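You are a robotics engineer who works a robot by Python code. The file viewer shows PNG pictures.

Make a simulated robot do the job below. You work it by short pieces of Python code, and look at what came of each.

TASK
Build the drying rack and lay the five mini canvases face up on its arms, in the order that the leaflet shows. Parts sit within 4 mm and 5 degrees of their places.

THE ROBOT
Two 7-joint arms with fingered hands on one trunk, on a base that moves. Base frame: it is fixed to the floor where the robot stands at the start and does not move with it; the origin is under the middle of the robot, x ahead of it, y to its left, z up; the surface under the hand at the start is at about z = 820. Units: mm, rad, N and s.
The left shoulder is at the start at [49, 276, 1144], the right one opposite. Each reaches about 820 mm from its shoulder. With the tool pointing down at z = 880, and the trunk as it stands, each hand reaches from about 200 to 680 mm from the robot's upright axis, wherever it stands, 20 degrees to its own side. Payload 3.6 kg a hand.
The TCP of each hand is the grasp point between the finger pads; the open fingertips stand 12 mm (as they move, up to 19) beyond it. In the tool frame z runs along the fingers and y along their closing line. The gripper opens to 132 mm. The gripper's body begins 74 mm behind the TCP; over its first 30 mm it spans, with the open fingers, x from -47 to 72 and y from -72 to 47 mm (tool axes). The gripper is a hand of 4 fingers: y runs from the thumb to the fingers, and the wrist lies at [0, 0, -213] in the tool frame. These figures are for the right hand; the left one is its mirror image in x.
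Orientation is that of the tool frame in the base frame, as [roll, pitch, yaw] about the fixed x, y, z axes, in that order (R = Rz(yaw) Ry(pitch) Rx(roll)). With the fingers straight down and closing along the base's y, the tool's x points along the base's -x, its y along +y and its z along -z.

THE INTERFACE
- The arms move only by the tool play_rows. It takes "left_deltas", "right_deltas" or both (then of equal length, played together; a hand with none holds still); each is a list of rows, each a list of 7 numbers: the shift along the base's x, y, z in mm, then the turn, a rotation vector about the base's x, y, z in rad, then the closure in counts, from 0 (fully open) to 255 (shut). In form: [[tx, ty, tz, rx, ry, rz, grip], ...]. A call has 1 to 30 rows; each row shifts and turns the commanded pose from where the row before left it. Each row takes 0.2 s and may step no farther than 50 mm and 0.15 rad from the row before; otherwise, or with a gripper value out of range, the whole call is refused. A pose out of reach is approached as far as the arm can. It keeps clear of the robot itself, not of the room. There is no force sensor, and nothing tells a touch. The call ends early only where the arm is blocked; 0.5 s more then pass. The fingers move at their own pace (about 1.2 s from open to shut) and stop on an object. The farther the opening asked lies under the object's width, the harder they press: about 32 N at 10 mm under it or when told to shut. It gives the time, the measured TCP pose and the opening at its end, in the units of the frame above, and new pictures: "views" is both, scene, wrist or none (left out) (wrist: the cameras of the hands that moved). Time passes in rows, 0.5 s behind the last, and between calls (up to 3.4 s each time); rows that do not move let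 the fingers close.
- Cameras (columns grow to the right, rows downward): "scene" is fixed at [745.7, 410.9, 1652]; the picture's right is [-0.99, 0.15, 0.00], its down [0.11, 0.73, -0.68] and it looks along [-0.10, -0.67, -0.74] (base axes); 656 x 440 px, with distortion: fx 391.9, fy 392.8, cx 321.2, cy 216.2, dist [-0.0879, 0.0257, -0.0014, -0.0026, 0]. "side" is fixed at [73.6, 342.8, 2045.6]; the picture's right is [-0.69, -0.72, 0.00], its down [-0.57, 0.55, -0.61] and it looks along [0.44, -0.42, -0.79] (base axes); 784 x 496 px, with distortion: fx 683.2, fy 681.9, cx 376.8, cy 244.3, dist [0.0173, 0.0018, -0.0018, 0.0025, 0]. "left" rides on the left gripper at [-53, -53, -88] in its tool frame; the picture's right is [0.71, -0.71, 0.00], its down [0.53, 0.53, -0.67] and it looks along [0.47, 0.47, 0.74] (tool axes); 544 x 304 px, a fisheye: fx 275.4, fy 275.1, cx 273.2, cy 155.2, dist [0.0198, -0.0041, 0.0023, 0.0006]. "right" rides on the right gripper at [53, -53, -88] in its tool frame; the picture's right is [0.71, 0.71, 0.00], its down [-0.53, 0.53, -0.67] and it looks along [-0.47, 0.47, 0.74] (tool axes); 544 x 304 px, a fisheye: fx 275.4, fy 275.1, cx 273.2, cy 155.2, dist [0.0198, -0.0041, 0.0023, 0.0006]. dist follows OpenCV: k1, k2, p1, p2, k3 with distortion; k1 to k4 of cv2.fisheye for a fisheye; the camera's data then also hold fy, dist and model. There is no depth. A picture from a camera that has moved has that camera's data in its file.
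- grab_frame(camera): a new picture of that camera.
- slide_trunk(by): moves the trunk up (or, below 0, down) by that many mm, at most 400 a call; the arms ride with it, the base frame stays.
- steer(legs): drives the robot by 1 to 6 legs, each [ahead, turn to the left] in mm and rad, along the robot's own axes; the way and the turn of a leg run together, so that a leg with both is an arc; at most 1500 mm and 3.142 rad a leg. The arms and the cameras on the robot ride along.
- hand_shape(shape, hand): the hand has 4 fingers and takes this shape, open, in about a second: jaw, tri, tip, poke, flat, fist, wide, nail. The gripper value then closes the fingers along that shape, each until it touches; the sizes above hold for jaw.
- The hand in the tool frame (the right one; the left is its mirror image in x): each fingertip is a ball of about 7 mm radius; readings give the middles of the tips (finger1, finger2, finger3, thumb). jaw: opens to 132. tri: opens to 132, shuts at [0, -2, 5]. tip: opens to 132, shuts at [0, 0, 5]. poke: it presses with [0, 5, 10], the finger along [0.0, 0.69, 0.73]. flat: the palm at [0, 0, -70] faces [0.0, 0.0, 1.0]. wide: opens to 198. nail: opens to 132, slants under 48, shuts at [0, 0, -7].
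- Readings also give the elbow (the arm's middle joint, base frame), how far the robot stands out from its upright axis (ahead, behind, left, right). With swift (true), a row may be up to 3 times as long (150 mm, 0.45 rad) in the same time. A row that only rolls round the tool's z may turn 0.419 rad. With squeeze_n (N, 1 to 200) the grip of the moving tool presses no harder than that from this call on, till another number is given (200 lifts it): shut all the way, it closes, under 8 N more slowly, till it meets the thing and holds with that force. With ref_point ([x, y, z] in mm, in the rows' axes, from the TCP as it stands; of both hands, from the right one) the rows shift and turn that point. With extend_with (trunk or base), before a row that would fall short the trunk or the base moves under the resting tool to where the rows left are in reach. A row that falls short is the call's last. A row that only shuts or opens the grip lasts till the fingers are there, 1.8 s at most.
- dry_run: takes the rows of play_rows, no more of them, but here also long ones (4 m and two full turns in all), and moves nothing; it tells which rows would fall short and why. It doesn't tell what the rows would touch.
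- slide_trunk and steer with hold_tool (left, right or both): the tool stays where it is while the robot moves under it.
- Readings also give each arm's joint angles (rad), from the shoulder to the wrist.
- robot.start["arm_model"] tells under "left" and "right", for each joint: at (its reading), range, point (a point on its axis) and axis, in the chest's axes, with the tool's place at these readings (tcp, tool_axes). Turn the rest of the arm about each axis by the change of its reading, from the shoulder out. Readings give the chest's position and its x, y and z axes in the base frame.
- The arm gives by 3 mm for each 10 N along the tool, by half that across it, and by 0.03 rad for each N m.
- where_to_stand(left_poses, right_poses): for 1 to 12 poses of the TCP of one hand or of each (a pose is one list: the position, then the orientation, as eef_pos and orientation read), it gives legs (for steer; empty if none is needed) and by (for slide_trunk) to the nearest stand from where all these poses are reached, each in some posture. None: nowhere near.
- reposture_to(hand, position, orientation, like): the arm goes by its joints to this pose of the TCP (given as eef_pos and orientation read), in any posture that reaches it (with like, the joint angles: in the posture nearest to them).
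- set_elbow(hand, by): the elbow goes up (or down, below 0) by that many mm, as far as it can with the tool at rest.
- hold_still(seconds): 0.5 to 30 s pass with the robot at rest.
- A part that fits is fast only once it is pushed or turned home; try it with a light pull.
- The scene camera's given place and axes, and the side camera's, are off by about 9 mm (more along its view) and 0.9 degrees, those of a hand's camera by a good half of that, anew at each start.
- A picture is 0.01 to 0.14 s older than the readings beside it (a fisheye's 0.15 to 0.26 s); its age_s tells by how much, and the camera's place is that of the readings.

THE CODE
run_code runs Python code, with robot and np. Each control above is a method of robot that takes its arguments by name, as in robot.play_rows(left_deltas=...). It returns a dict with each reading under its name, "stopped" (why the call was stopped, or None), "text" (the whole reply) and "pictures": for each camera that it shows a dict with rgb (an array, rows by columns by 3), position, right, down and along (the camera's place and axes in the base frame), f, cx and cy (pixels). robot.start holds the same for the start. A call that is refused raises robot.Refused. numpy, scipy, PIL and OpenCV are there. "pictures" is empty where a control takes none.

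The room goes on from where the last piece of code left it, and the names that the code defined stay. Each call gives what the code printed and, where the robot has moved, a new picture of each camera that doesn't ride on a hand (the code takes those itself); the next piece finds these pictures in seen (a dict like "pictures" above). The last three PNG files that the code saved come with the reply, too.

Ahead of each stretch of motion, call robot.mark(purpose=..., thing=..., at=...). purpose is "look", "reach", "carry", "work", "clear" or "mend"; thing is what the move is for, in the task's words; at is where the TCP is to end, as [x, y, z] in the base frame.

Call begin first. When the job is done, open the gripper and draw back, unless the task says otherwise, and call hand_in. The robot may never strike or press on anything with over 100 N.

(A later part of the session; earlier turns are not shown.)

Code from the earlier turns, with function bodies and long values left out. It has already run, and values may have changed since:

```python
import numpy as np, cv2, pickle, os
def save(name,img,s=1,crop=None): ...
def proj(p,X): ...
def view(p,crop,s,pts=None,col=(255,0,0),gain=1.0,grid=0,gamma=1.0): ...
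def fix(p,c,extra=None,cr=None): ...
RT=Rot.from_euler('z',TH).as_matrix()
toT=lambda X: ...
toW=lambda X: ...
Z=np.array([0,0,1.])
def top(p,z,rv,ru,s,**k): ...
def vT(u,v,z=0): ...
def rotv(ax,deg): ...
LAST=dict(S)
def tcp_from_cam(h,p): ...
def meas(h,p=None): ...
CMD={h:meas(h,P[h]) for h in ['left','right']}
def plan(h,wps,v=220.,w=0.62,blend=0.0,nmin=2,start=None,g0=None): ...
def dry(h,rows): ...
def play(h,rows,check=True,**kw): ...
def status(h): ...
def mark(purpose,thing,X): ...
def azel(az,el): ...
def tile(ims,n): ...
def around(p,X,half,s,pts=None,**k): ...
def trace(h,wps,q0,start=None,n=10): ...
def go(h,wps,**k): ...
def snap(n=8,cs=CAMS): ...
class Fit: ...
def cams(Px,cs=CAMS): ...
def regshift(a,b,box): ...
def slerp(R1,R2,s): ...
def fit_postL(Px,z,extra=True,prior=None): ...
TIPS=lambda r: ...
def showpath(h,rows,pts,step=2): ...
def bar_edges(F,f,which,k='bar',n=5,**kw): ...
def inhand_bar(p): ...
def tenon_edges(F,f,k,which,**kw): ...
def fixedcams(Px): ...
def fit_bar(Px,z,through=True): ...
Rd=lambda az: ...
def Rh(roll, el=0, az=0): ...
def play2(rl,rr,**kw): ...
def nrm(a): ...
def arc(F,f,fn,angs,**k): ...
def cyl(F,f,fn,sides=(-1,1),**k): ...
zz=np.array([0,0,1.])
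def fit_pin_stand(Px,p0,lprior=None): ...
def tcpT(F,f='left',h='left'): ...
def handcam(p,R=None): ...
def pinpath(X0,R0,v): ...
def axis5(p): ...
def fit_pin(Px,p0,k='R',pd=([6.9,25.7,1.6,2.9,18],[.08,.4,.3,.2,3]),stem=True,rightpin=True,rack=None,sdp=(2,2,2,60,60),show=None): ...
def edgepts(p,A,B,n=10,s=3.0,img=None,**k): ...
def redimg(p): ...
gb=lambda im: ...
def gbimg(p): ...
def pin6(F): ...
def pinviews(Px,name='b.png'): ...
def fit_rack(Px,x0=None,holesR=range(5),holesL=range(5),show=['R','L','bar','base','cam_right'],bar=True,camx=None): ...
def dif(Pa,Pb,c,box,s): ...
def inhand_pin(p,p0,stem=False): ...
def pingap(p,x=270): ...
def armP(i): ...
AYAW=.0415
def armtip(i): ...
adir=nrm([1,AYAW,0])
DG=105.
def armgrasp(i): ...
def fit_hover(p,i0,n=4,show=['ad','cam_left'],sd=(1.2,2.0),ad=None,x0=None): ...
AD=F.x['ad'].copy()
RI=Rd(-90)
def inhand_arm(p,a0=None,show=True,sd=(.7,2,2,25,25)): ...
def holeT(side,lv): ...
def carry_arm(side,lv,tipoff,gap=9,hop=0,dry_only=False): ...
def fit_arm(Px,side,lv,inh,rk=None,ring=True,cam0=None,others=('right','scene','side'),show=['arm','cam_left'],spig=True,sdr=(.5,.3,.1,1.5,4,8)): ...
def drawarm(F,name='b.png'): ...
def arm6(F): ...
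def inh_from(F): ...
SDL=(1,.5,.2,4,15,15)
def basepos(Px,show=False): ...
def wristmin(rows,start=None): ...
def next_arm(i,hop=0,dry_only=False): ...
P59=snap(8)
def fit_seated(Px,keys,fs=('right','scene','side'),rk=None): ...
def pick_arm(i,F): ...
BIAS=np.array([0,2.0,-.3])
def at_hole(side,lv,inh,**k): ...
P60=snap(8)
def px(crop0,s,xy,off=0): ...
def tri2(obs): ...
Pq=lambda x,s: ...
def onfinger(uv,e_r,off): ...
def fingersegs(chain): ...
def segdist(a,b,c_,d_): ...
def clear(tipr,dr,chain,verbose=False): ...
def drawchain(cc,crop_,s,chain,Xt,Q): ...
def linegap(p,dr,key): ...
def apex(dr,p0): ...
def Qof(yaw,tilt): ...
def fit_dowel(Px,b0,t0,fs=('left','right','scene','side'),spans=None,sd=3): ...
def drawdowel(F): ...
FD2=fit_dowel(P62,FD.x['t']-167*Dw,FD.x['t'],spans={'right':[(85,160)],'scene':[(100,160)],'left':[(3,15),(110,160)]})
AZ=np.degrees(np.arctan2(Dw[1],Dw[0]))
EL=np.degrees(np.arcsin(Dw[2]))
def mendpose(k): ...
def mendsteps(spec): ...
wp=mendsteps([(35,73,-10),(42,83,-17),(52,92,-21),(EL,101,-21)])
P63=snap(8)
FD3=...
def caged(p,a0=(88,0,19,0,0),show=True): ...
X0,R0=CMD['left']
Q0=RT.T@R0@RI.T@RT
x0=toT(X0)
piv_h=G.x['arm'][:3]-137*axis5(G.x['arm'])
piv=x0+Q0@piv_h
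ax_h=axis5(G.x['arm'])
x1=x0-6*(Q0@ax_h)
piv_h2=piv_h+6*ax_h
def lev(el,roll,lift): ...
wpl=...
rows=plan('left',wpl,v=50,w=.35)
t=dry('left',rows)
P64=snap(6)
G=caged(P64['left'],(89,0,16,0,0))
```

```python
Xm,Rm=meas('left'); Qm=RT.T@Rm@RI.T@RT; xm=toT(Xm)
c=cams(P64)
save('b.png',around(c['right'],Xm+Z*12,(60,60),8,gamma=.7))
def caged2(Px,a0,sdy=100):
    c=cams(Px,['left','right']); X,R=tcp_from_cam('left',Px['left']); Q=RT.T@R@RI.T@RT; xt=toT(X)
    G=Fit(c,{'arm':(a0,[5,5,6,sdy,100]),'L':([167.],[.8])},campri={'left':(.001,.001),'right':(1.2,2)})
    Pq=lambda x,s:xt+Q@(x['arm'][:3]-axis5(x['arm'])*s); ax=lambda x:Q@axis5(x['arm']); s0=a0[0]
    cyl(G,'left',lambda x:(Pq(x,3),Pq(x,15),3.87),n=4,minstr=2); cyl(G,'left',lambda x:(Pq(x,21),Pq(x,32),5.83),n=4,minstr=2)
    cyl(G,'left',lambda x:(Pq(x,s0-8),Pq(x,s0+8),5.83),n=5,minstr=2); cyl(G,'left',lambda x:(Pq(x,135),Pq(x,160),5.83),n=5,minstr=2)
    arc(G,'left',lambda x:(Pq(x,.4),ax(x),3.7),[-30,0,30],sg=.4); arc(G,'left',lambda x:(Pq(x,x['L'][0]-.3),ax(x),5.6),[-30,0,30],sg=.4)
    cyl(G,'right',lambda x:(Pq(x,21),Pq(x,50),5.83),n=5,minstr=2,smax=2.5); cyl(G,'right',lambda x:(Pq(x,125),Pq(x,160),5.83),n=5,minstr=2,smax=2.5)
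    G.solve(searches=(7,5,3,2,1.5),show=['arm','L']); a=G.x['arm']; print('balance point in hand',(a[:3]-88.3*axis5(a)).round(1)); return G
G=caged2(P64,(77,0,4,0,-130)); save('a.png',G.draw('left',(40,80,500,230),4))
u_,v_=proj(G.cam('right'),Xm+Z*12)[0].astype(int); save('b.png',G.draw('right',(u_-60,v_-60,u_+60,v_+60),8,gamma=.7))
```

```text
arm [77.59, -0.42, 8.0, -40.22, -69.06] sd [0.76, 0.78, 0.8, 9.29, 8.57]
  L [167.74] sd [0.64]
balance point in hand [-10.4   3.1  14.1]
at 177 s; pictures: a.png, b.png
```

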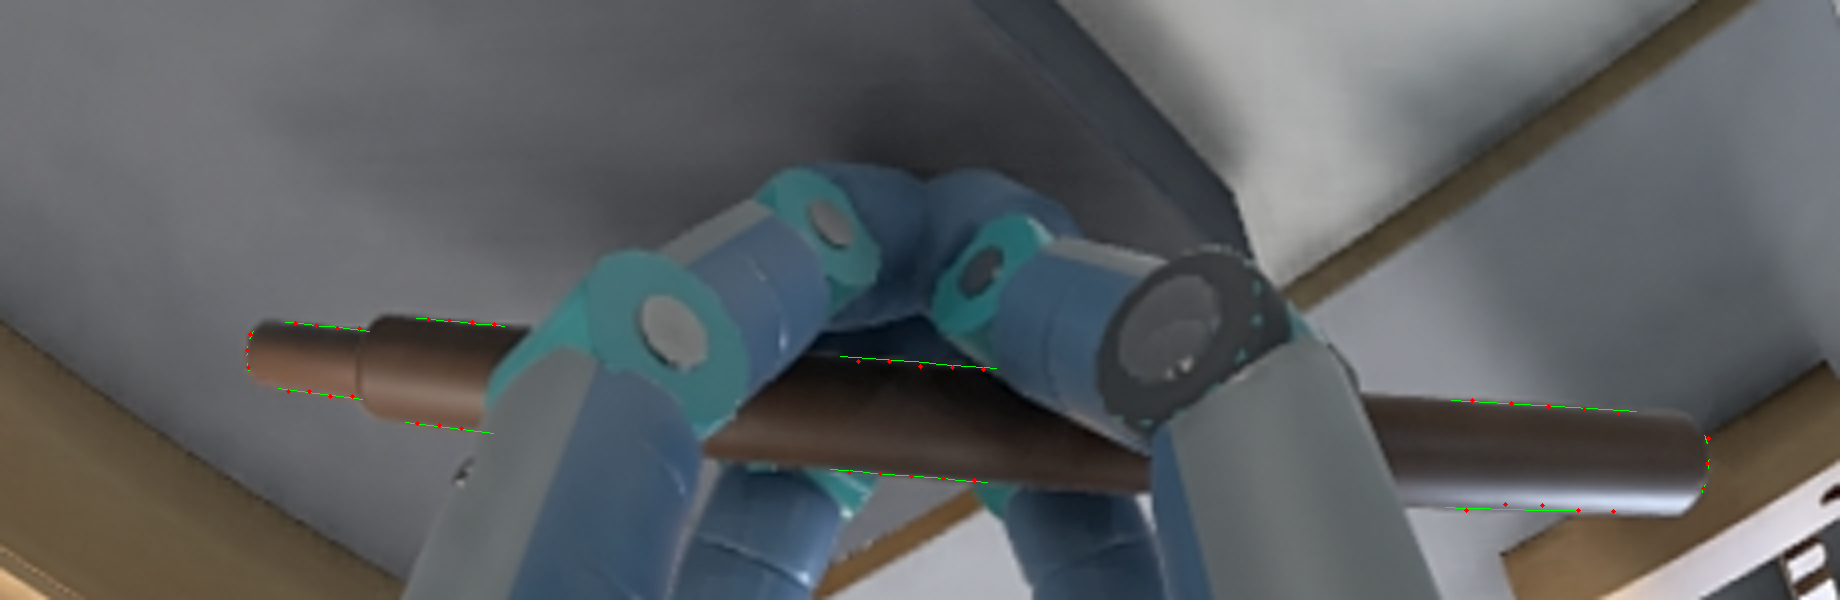

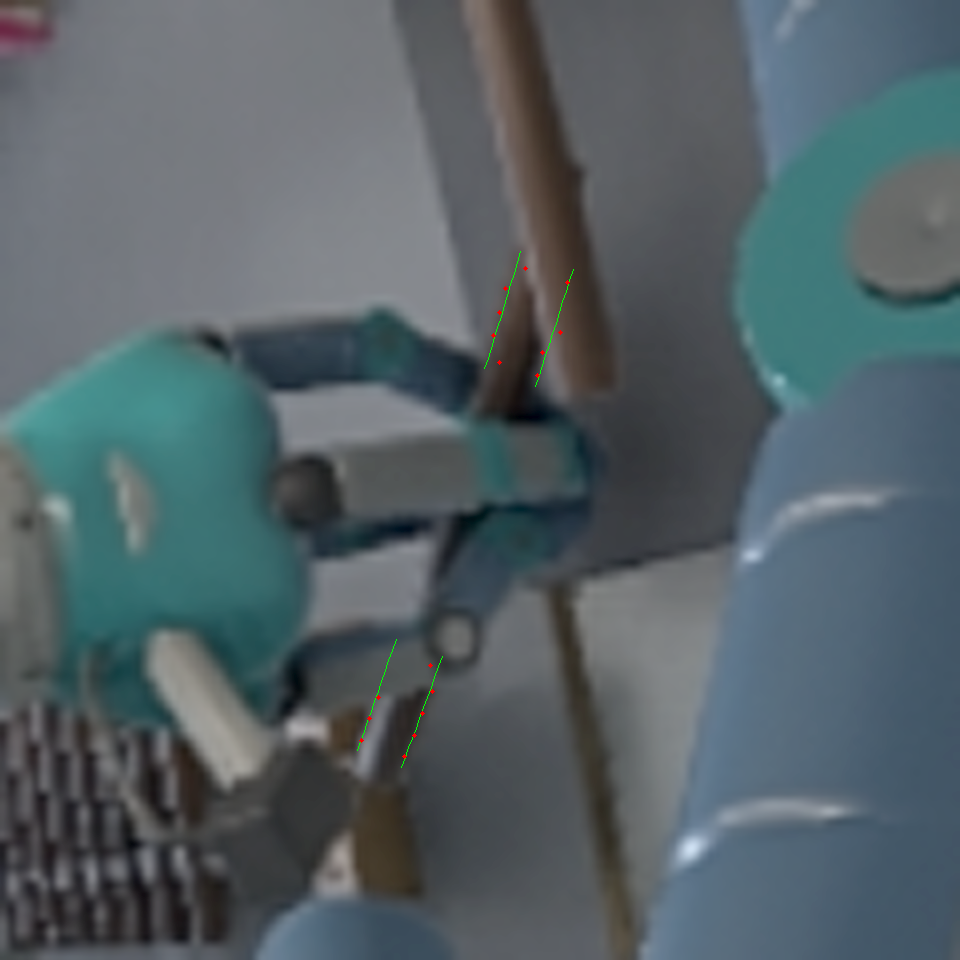

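```python
Rn=Rd(-90+np.degrees(AYAW+.022)); slot=lambda u_:armtip(0)+adir*(u_-armtip(0)[0])/adir[0]
X0,R0=CMD['left']; tgt=slot(-194)+[.8,-2.3,0]; tgt[2]=864
wp=[(toW([-172,140,872]),slerp(R0,Rn,.5),255),(toW([-190,240,869]),slerp(R0,Rn,.95),255),(toW(tgt),Rn,255,60)]
trace('left',[(str(i),w[0],w[1]) for i,w in enumerate(wp)],LAST['left_joint angles'])
rows=plan('left',wp,v=100,w=.45,blend=.3); t=dry('left',rows); print(len(rows),t)
mark('mend','the slipped arm',toW([tgt[0],tgt[1],843])); play('left',rows); status('left')
P65=snap(6); G=caged2(P65,G.x['arm']); 
c=fix(P65['left'],'left'); save('a.png',G.draw('left',(0,30,544,304),3))
save('b.png',tile([top(c,848,(345,235),(-135,-275),6),top(fix(P59['left'],'left'),848,(345,235),(-135,-275),6)],2))
```

```text
0        [0.28, 0.65, -0.47, 1.92, -2.42, 1.8, -1.29] err 0.0 0.0 minmargin 0.21 elbow [-235.6  418.8 1040.1]
1        [-0.05, 0.74, -0.26, 2.15, -2.43, 1.79, -1.04] err 0.0 0.0 minmargin 0.2 elbow [-287.1  509.8 1042.1]
2        [-0.19, 0.8, -0.18, 2.19, -2.41, 1.72, -1.07] err 0.0 0.0 minmargin 0.23 elbow [-309.   548.6 1056.7]
17 every row is in reach
t=180.8 left cmd [-193.2  284.1  864. ] meas-cmd [-0.5  1.3 -0.6] mrad [ 1.  -0.7  2.2] w 0.0 q [-0.14, 0.98, -0.32, 2.2, -2.31, 1.58, -0.92] elbow [-270.2  562.1 1095.3]
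  arm [76.73, -1.68, 9.28, -50.62, -58.45] sd [0.6, 0.61, 0.62, 6.77, 6.14]
  L [167.14] sd [0.61]
balance point in hand [-11.3   2.8  14.4]
at 181 s; pictures: scene, side, a.png, b.png
```

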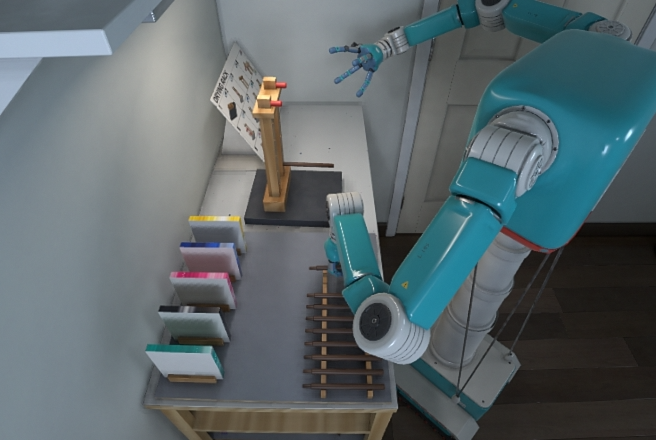

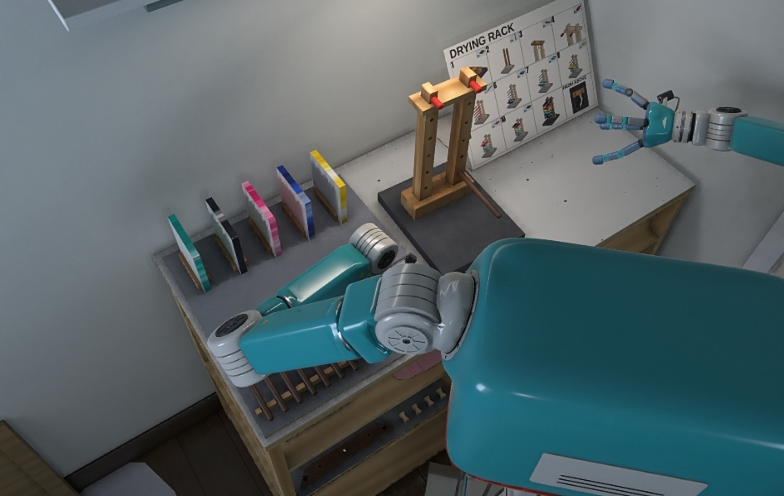

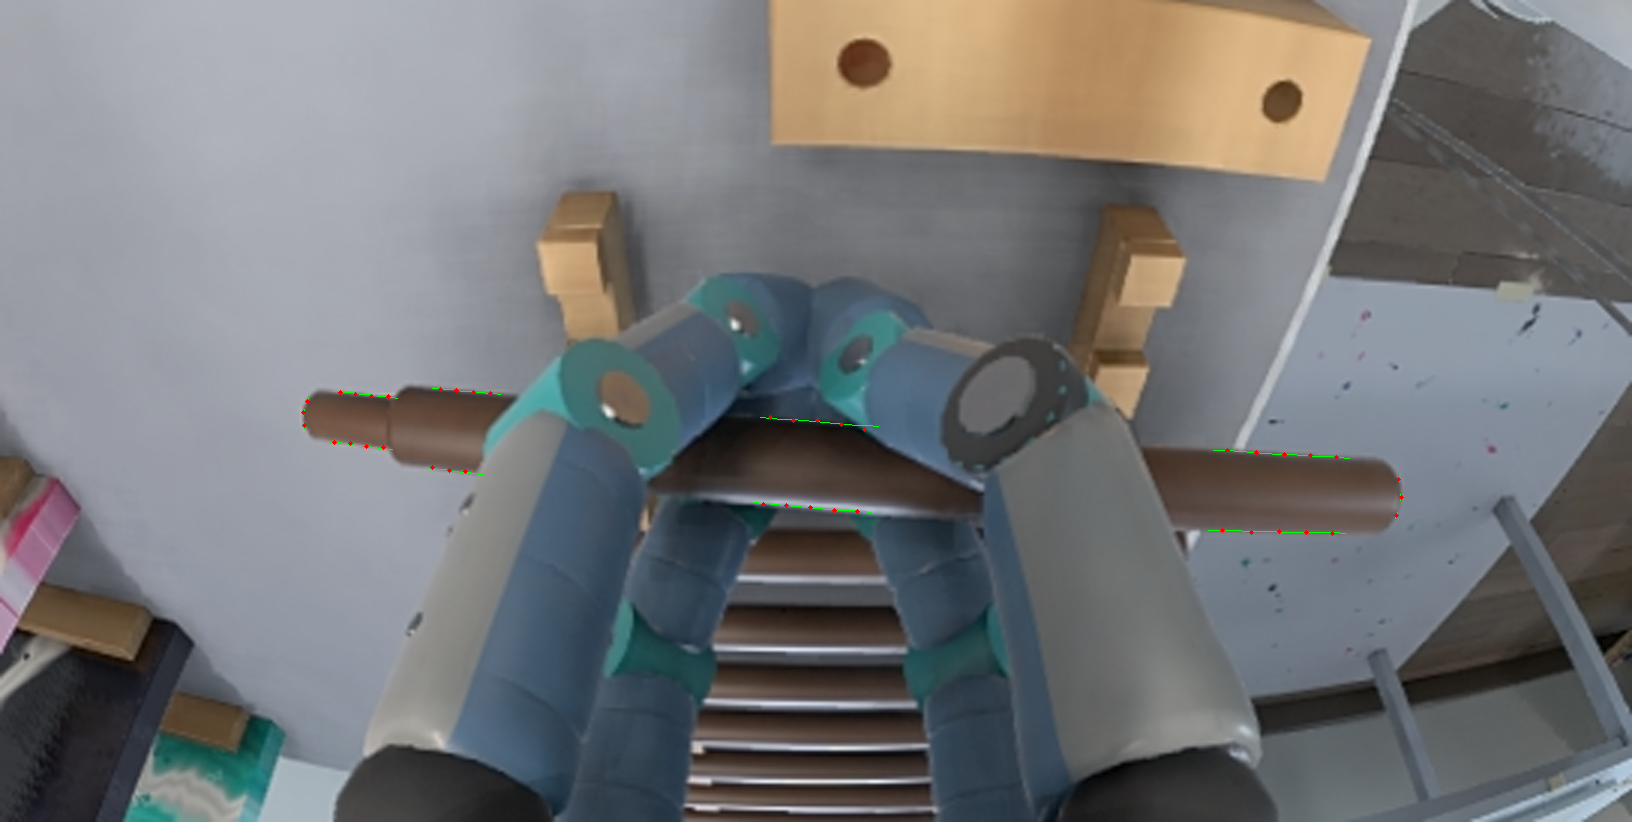

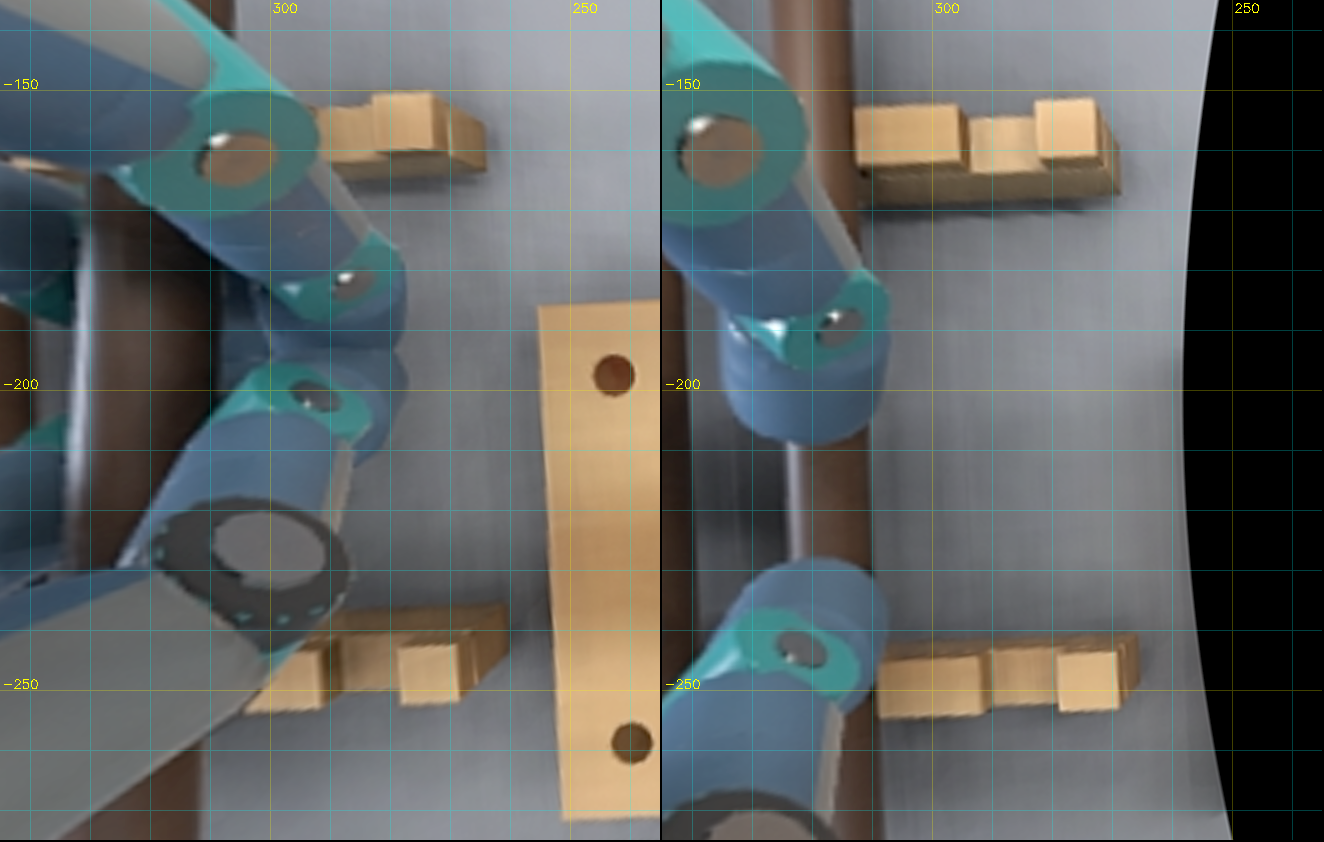

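```python
X,R=tcp_from_cam('left',P65['left']); Q=RT.T@R@RI.T@RT; xt=toT(X); a=G.x['arm']; T_=xt+Q@a[:3]; dd=Q@axis5(a)
notch={-155.4:288.8,-247.6:284.9}; e=[]
for u_,v_ in notch.items():
    p=T_+dd*(u_-T_[0])/dd[0]; q=xt+Q[:,0]*(u_-xt[0])/Q[0,0]; print(u_,'arm',(p[1]-v_).round(1),'z above tcp',(p[2]-xt[2]).round(1),'hand axis',(q[1]-v_).round(1)); e.append((.6*p[1]+.4*q[1]-v_))
print(xt,e)
dyaw=-(e[0]-e[1])/92.2; dv=-(e[0]+(e[1]-e[0])*(xt[0]+155.4)/(-92.2)); print(dyaw,dv)
X0,R0=CMD['left']; Rl=rotv(zz,np.degrees(dyaw))@R0
go('left',[(X0+vT(0,dv,843.3-xt[2]),Rl,255)],v=40); status('left')
P66=snap(4); G=caged2(P66,G.x['arm']); save('a.png',G.draw('left',(0,30,544,304),3))
```

```text
-155.4 arm -0.0 z above tcp 11.5 hand axis -0.3
-247.6 arm 2.4 z above tcp 16.9 hand axis -2.5
[-193.5  286.   863. ] [np.float64(-0.15158610660887462), np.float64(0.4446279139162925)]
0.0064665295067805545 -0.09505247664314151
t=182.1 left cmd [-193.2  284.   844.3] meas-cmd [-1.8  1.3  0. ] mrad [ 1.7 -0.8 -4.6] w 0.0 q [-0.15, 0.96, -0.36, 2.15, -2.35, 1.54, -0.94] elbow [-276.8  561.8 1088.9]
  arm [78.19, -0.18, 7.74, -32.7, -75.22] sd [0.63, 0.64, 0.65, 7.3, 6.63]
  L [167.15] sd [0.62]
balance point in hand [-9.8  2.7 14.4]
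at 182 s; pictures: scene, side, a.png
```

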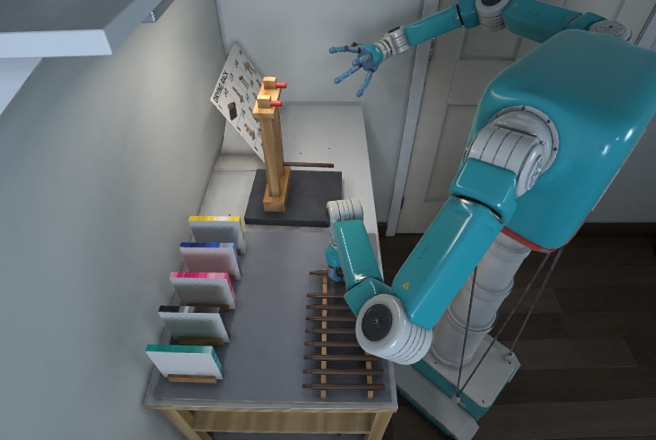

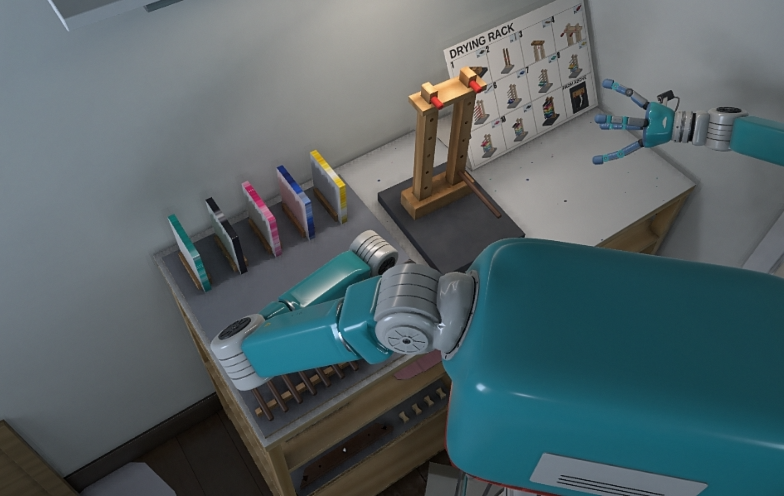

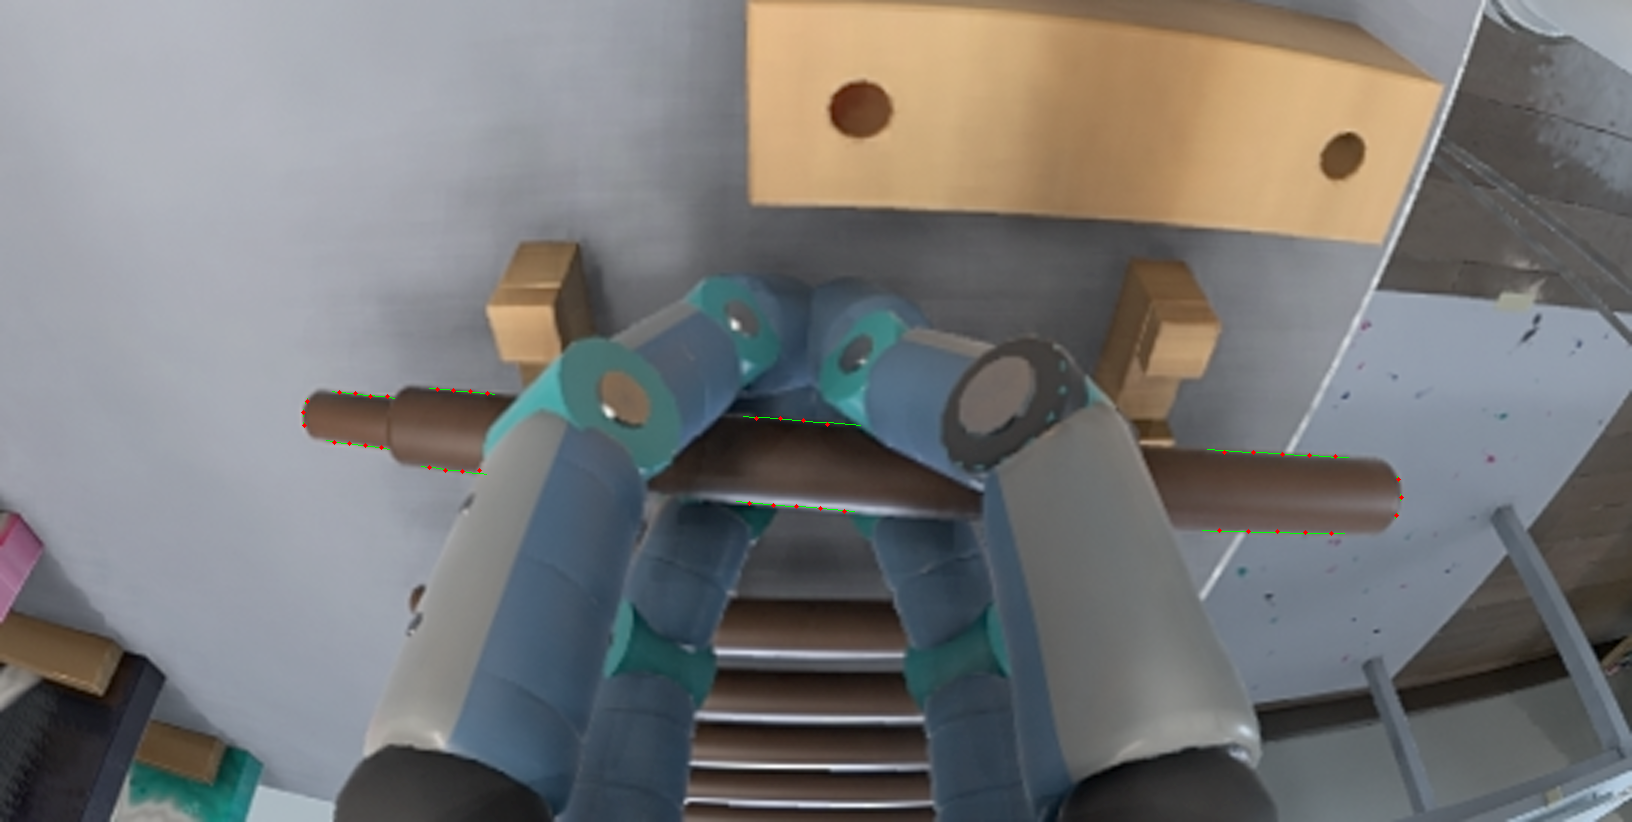

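```python
play('left',[[0,0,0,0,0,0,g] for g in (240.,226.,213.,201.)],check=False); status('left'); print(LAST['left_fingertips'])
P67=snap(4)
save('a.png',view(P67['left'],(0,30,544,304),3,gamma=.8))
c=fix(P67['left'],'left'); save('b.png',top(c,846.5,(400,235),(-100,-300),5))
```

```text
t=184.1 left cmd [-193.2  284.   844.3] meas-cmd [-2.1  1.4  0. ] mrad [ 1.8 -0.7 -4.7] w 27.4 q [-0.15, 0.96, -0.36, 2.15, -2.35, 1.54, -0.94] elbow [-276.8  561.8 1088.9]
[[-21.6, 0.4, 4.4], [-0.7, 21.3, 5.3], [21.0, 0.0, 5.1], [0.5, -19.8, 5.3]]
at 184 s; pictures: scene, side, a.png, b.png
```

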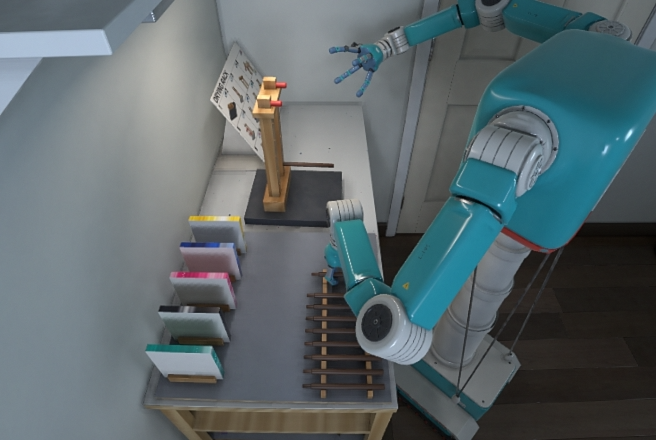

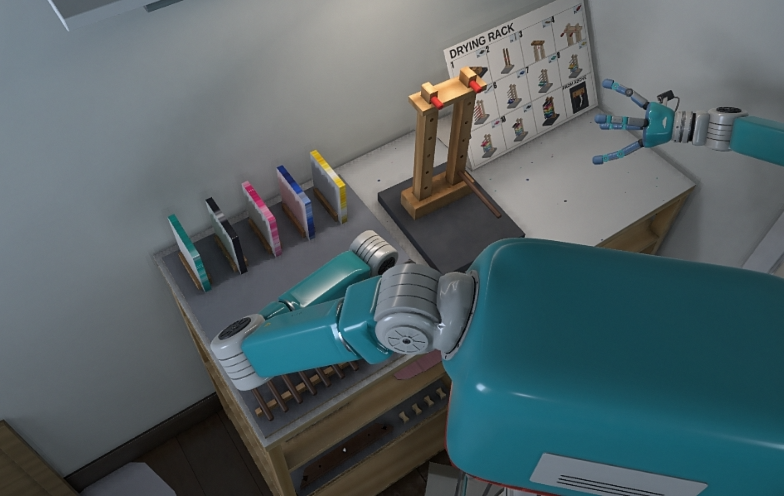

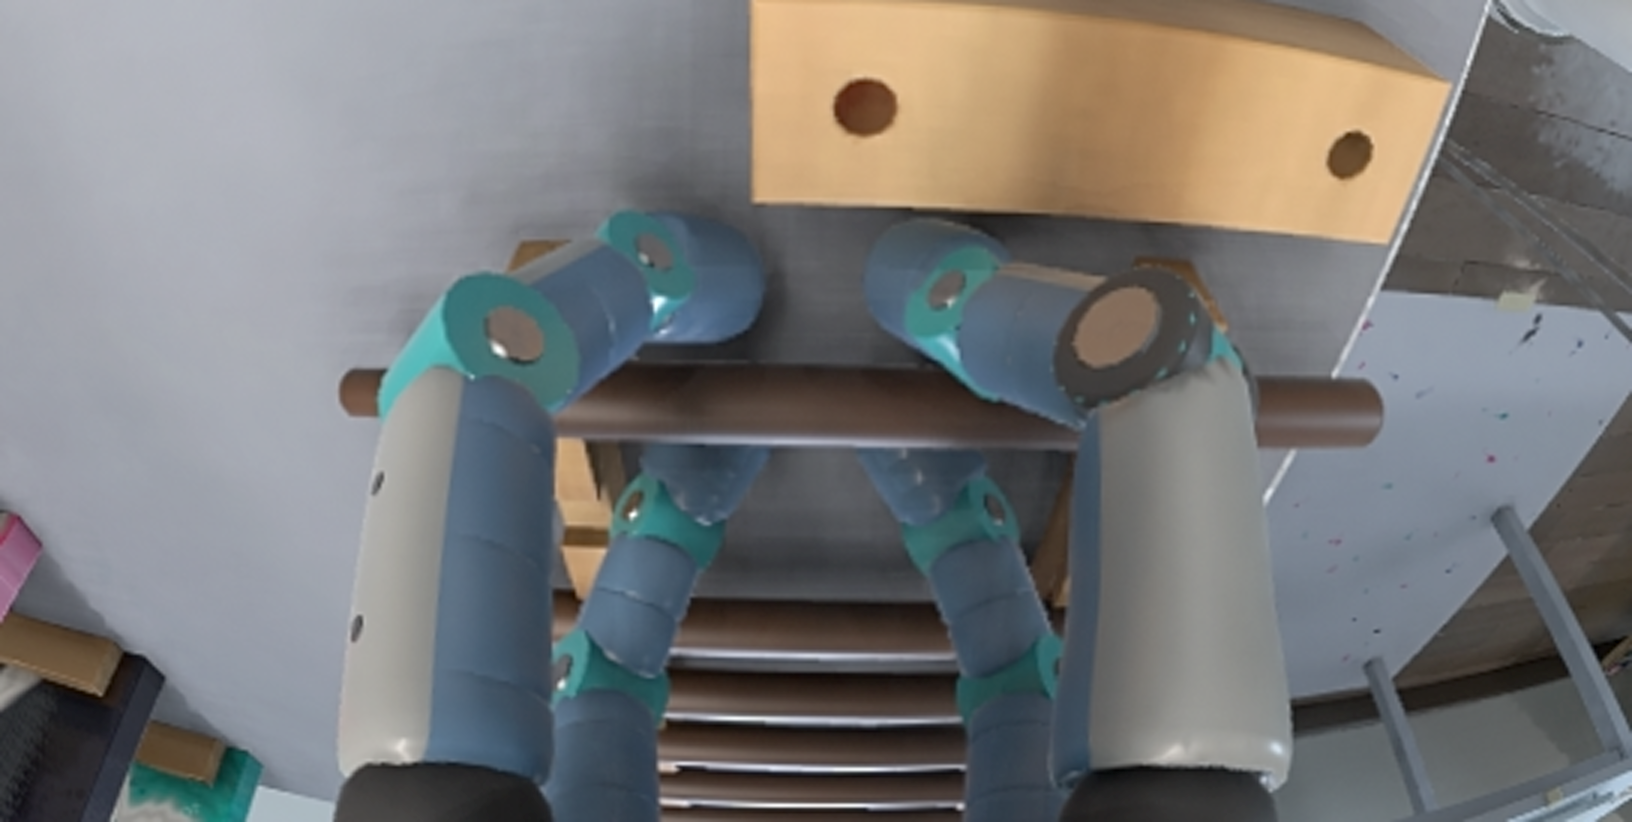

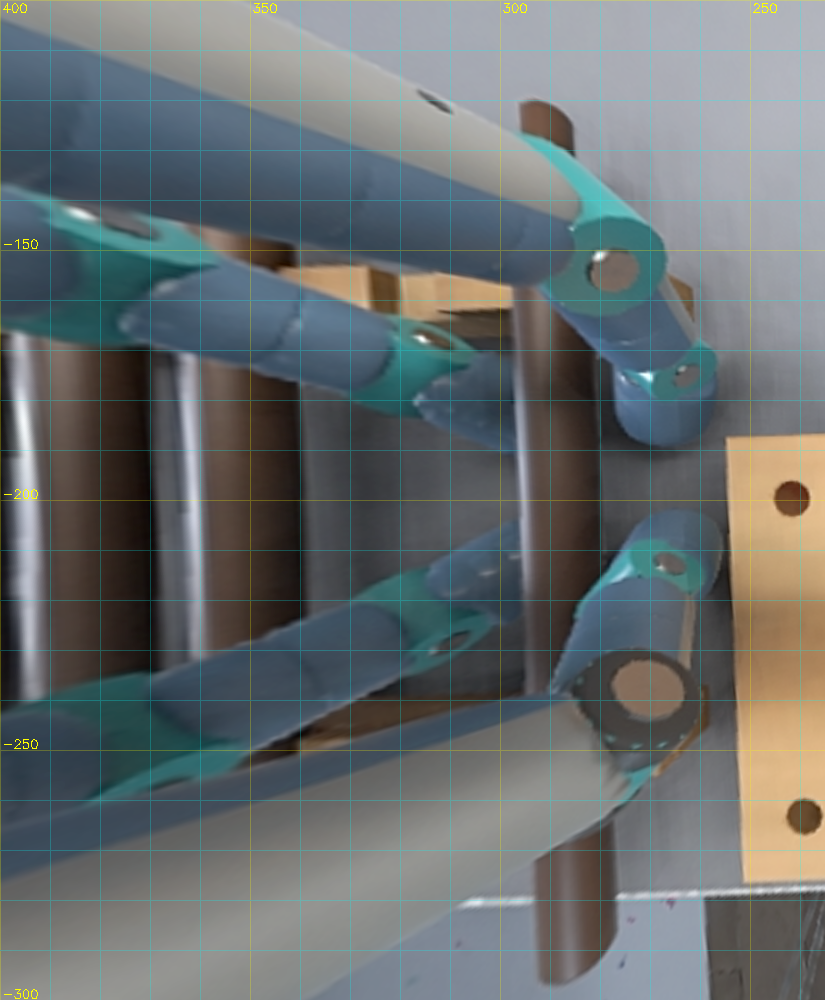

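```python
import inspect
print(SDL,BIAS,AD)
P68=snap()
print(P68.keys())
```

```text
(1, 0.5, 0.2, 4, 15, 15) [ 0.   2.  -0.3] [  5.8   3.9 167.   18.3]
dict_keys(['scene', 'side', 'right', 'left'])
at 184 s; pictures: none, as the robot has not moved
```

```python
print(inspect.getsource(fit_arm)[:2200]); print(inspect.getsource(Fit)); print(DG,adir)
save('a.png',view(P68['left'],(0,0,544,304),3))
save('b.png',view(P68['side'],(200,100,600,400),4))
```

```text
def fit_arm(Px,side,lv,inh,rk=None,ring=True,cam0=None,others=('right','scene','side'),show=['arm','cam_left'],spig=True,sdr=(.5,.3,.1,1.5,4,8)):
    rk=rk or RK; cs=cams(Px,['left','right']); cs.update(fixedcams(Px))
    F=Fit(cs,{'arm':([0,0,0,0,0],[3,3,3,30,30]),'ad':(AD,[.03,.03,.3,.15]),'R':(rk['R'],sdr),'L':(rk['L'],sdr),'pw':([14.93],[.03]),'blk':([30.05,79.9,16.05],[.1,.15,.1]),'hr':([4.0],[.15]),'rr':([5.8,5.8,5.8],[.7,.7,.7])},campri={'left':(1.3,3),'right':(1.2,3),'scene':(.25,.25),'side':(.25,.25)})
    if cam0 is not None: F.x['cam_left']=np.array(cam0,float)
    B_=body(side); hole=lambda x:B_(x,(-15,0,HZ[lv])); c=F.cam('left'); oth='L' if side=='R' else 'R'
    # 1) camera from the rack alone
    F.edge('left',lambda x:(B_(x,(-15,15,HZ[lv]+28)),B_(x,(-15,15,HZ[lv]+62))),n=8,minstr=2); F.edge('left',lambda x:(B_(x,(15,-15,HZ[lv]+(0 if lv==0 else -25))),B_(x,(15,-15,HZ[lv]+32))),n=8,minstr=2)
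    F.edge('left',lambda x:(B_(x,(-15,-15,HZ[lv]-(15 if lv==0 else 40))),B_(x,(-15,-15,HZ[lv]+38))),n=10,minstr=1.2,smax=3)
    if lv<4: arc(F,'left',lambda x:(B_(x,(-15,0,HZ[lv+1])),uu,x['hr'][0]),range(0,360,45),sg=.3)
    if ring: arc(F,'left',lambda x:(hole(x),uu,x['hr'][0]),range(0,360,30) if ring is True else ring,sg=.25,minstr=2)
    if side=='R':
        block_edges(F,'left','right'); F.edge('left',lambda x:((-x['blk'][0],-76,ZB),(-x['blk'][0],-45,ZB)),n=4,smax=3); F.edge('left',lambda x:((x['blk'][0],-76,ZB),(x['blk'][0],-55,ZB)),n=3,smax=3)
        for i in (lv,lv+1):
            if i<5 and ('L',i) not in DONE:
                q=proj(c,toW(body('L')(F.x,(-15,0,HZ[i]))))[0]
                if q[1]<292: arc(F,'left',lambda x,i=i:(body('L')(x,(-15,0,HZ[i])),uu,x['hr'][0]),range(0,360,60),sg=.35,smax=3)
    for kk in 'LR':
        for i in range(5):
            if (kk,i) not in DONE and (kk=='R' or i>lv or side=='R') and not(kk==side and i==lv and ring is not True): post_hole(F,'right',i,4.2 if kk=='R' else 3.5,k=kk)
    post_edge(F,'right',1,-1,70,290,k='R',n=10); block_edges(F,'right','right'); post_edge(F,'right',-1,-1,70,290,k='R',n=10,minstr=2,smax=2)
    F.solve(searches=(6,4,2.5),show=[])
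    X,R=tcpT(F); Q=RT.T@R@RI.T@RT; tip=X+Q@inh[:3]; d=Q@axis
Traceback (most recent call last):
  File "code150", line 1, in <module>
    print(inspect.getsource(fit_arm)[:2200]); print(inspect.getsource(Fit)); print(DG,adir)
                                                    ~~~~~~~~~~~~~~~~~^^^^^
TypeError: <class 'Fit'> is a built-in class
at 184 s; pictures: none, as the robot has not moved
```

```python
print(DG,adir)
save('a.png',view(P68['left'],(0,0,544,304),3))
save('b.png',view(P68['side'],(200,100,600,400),4))
save('c.png',view(P68['scene'],(100,40,560,400),4))
```

```text
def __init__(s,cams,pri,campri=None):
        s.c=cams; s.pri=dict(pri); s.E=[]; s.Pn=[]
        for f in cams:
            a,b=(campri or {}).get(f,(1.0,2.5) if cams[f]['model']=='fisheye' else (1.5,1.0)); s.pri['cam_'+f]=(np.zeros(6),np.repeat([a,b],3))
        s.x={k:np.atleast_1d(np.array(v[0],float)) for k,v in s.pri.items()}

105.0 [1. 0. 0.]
at 184 s; pictures: a.png, b.png, c.png
```

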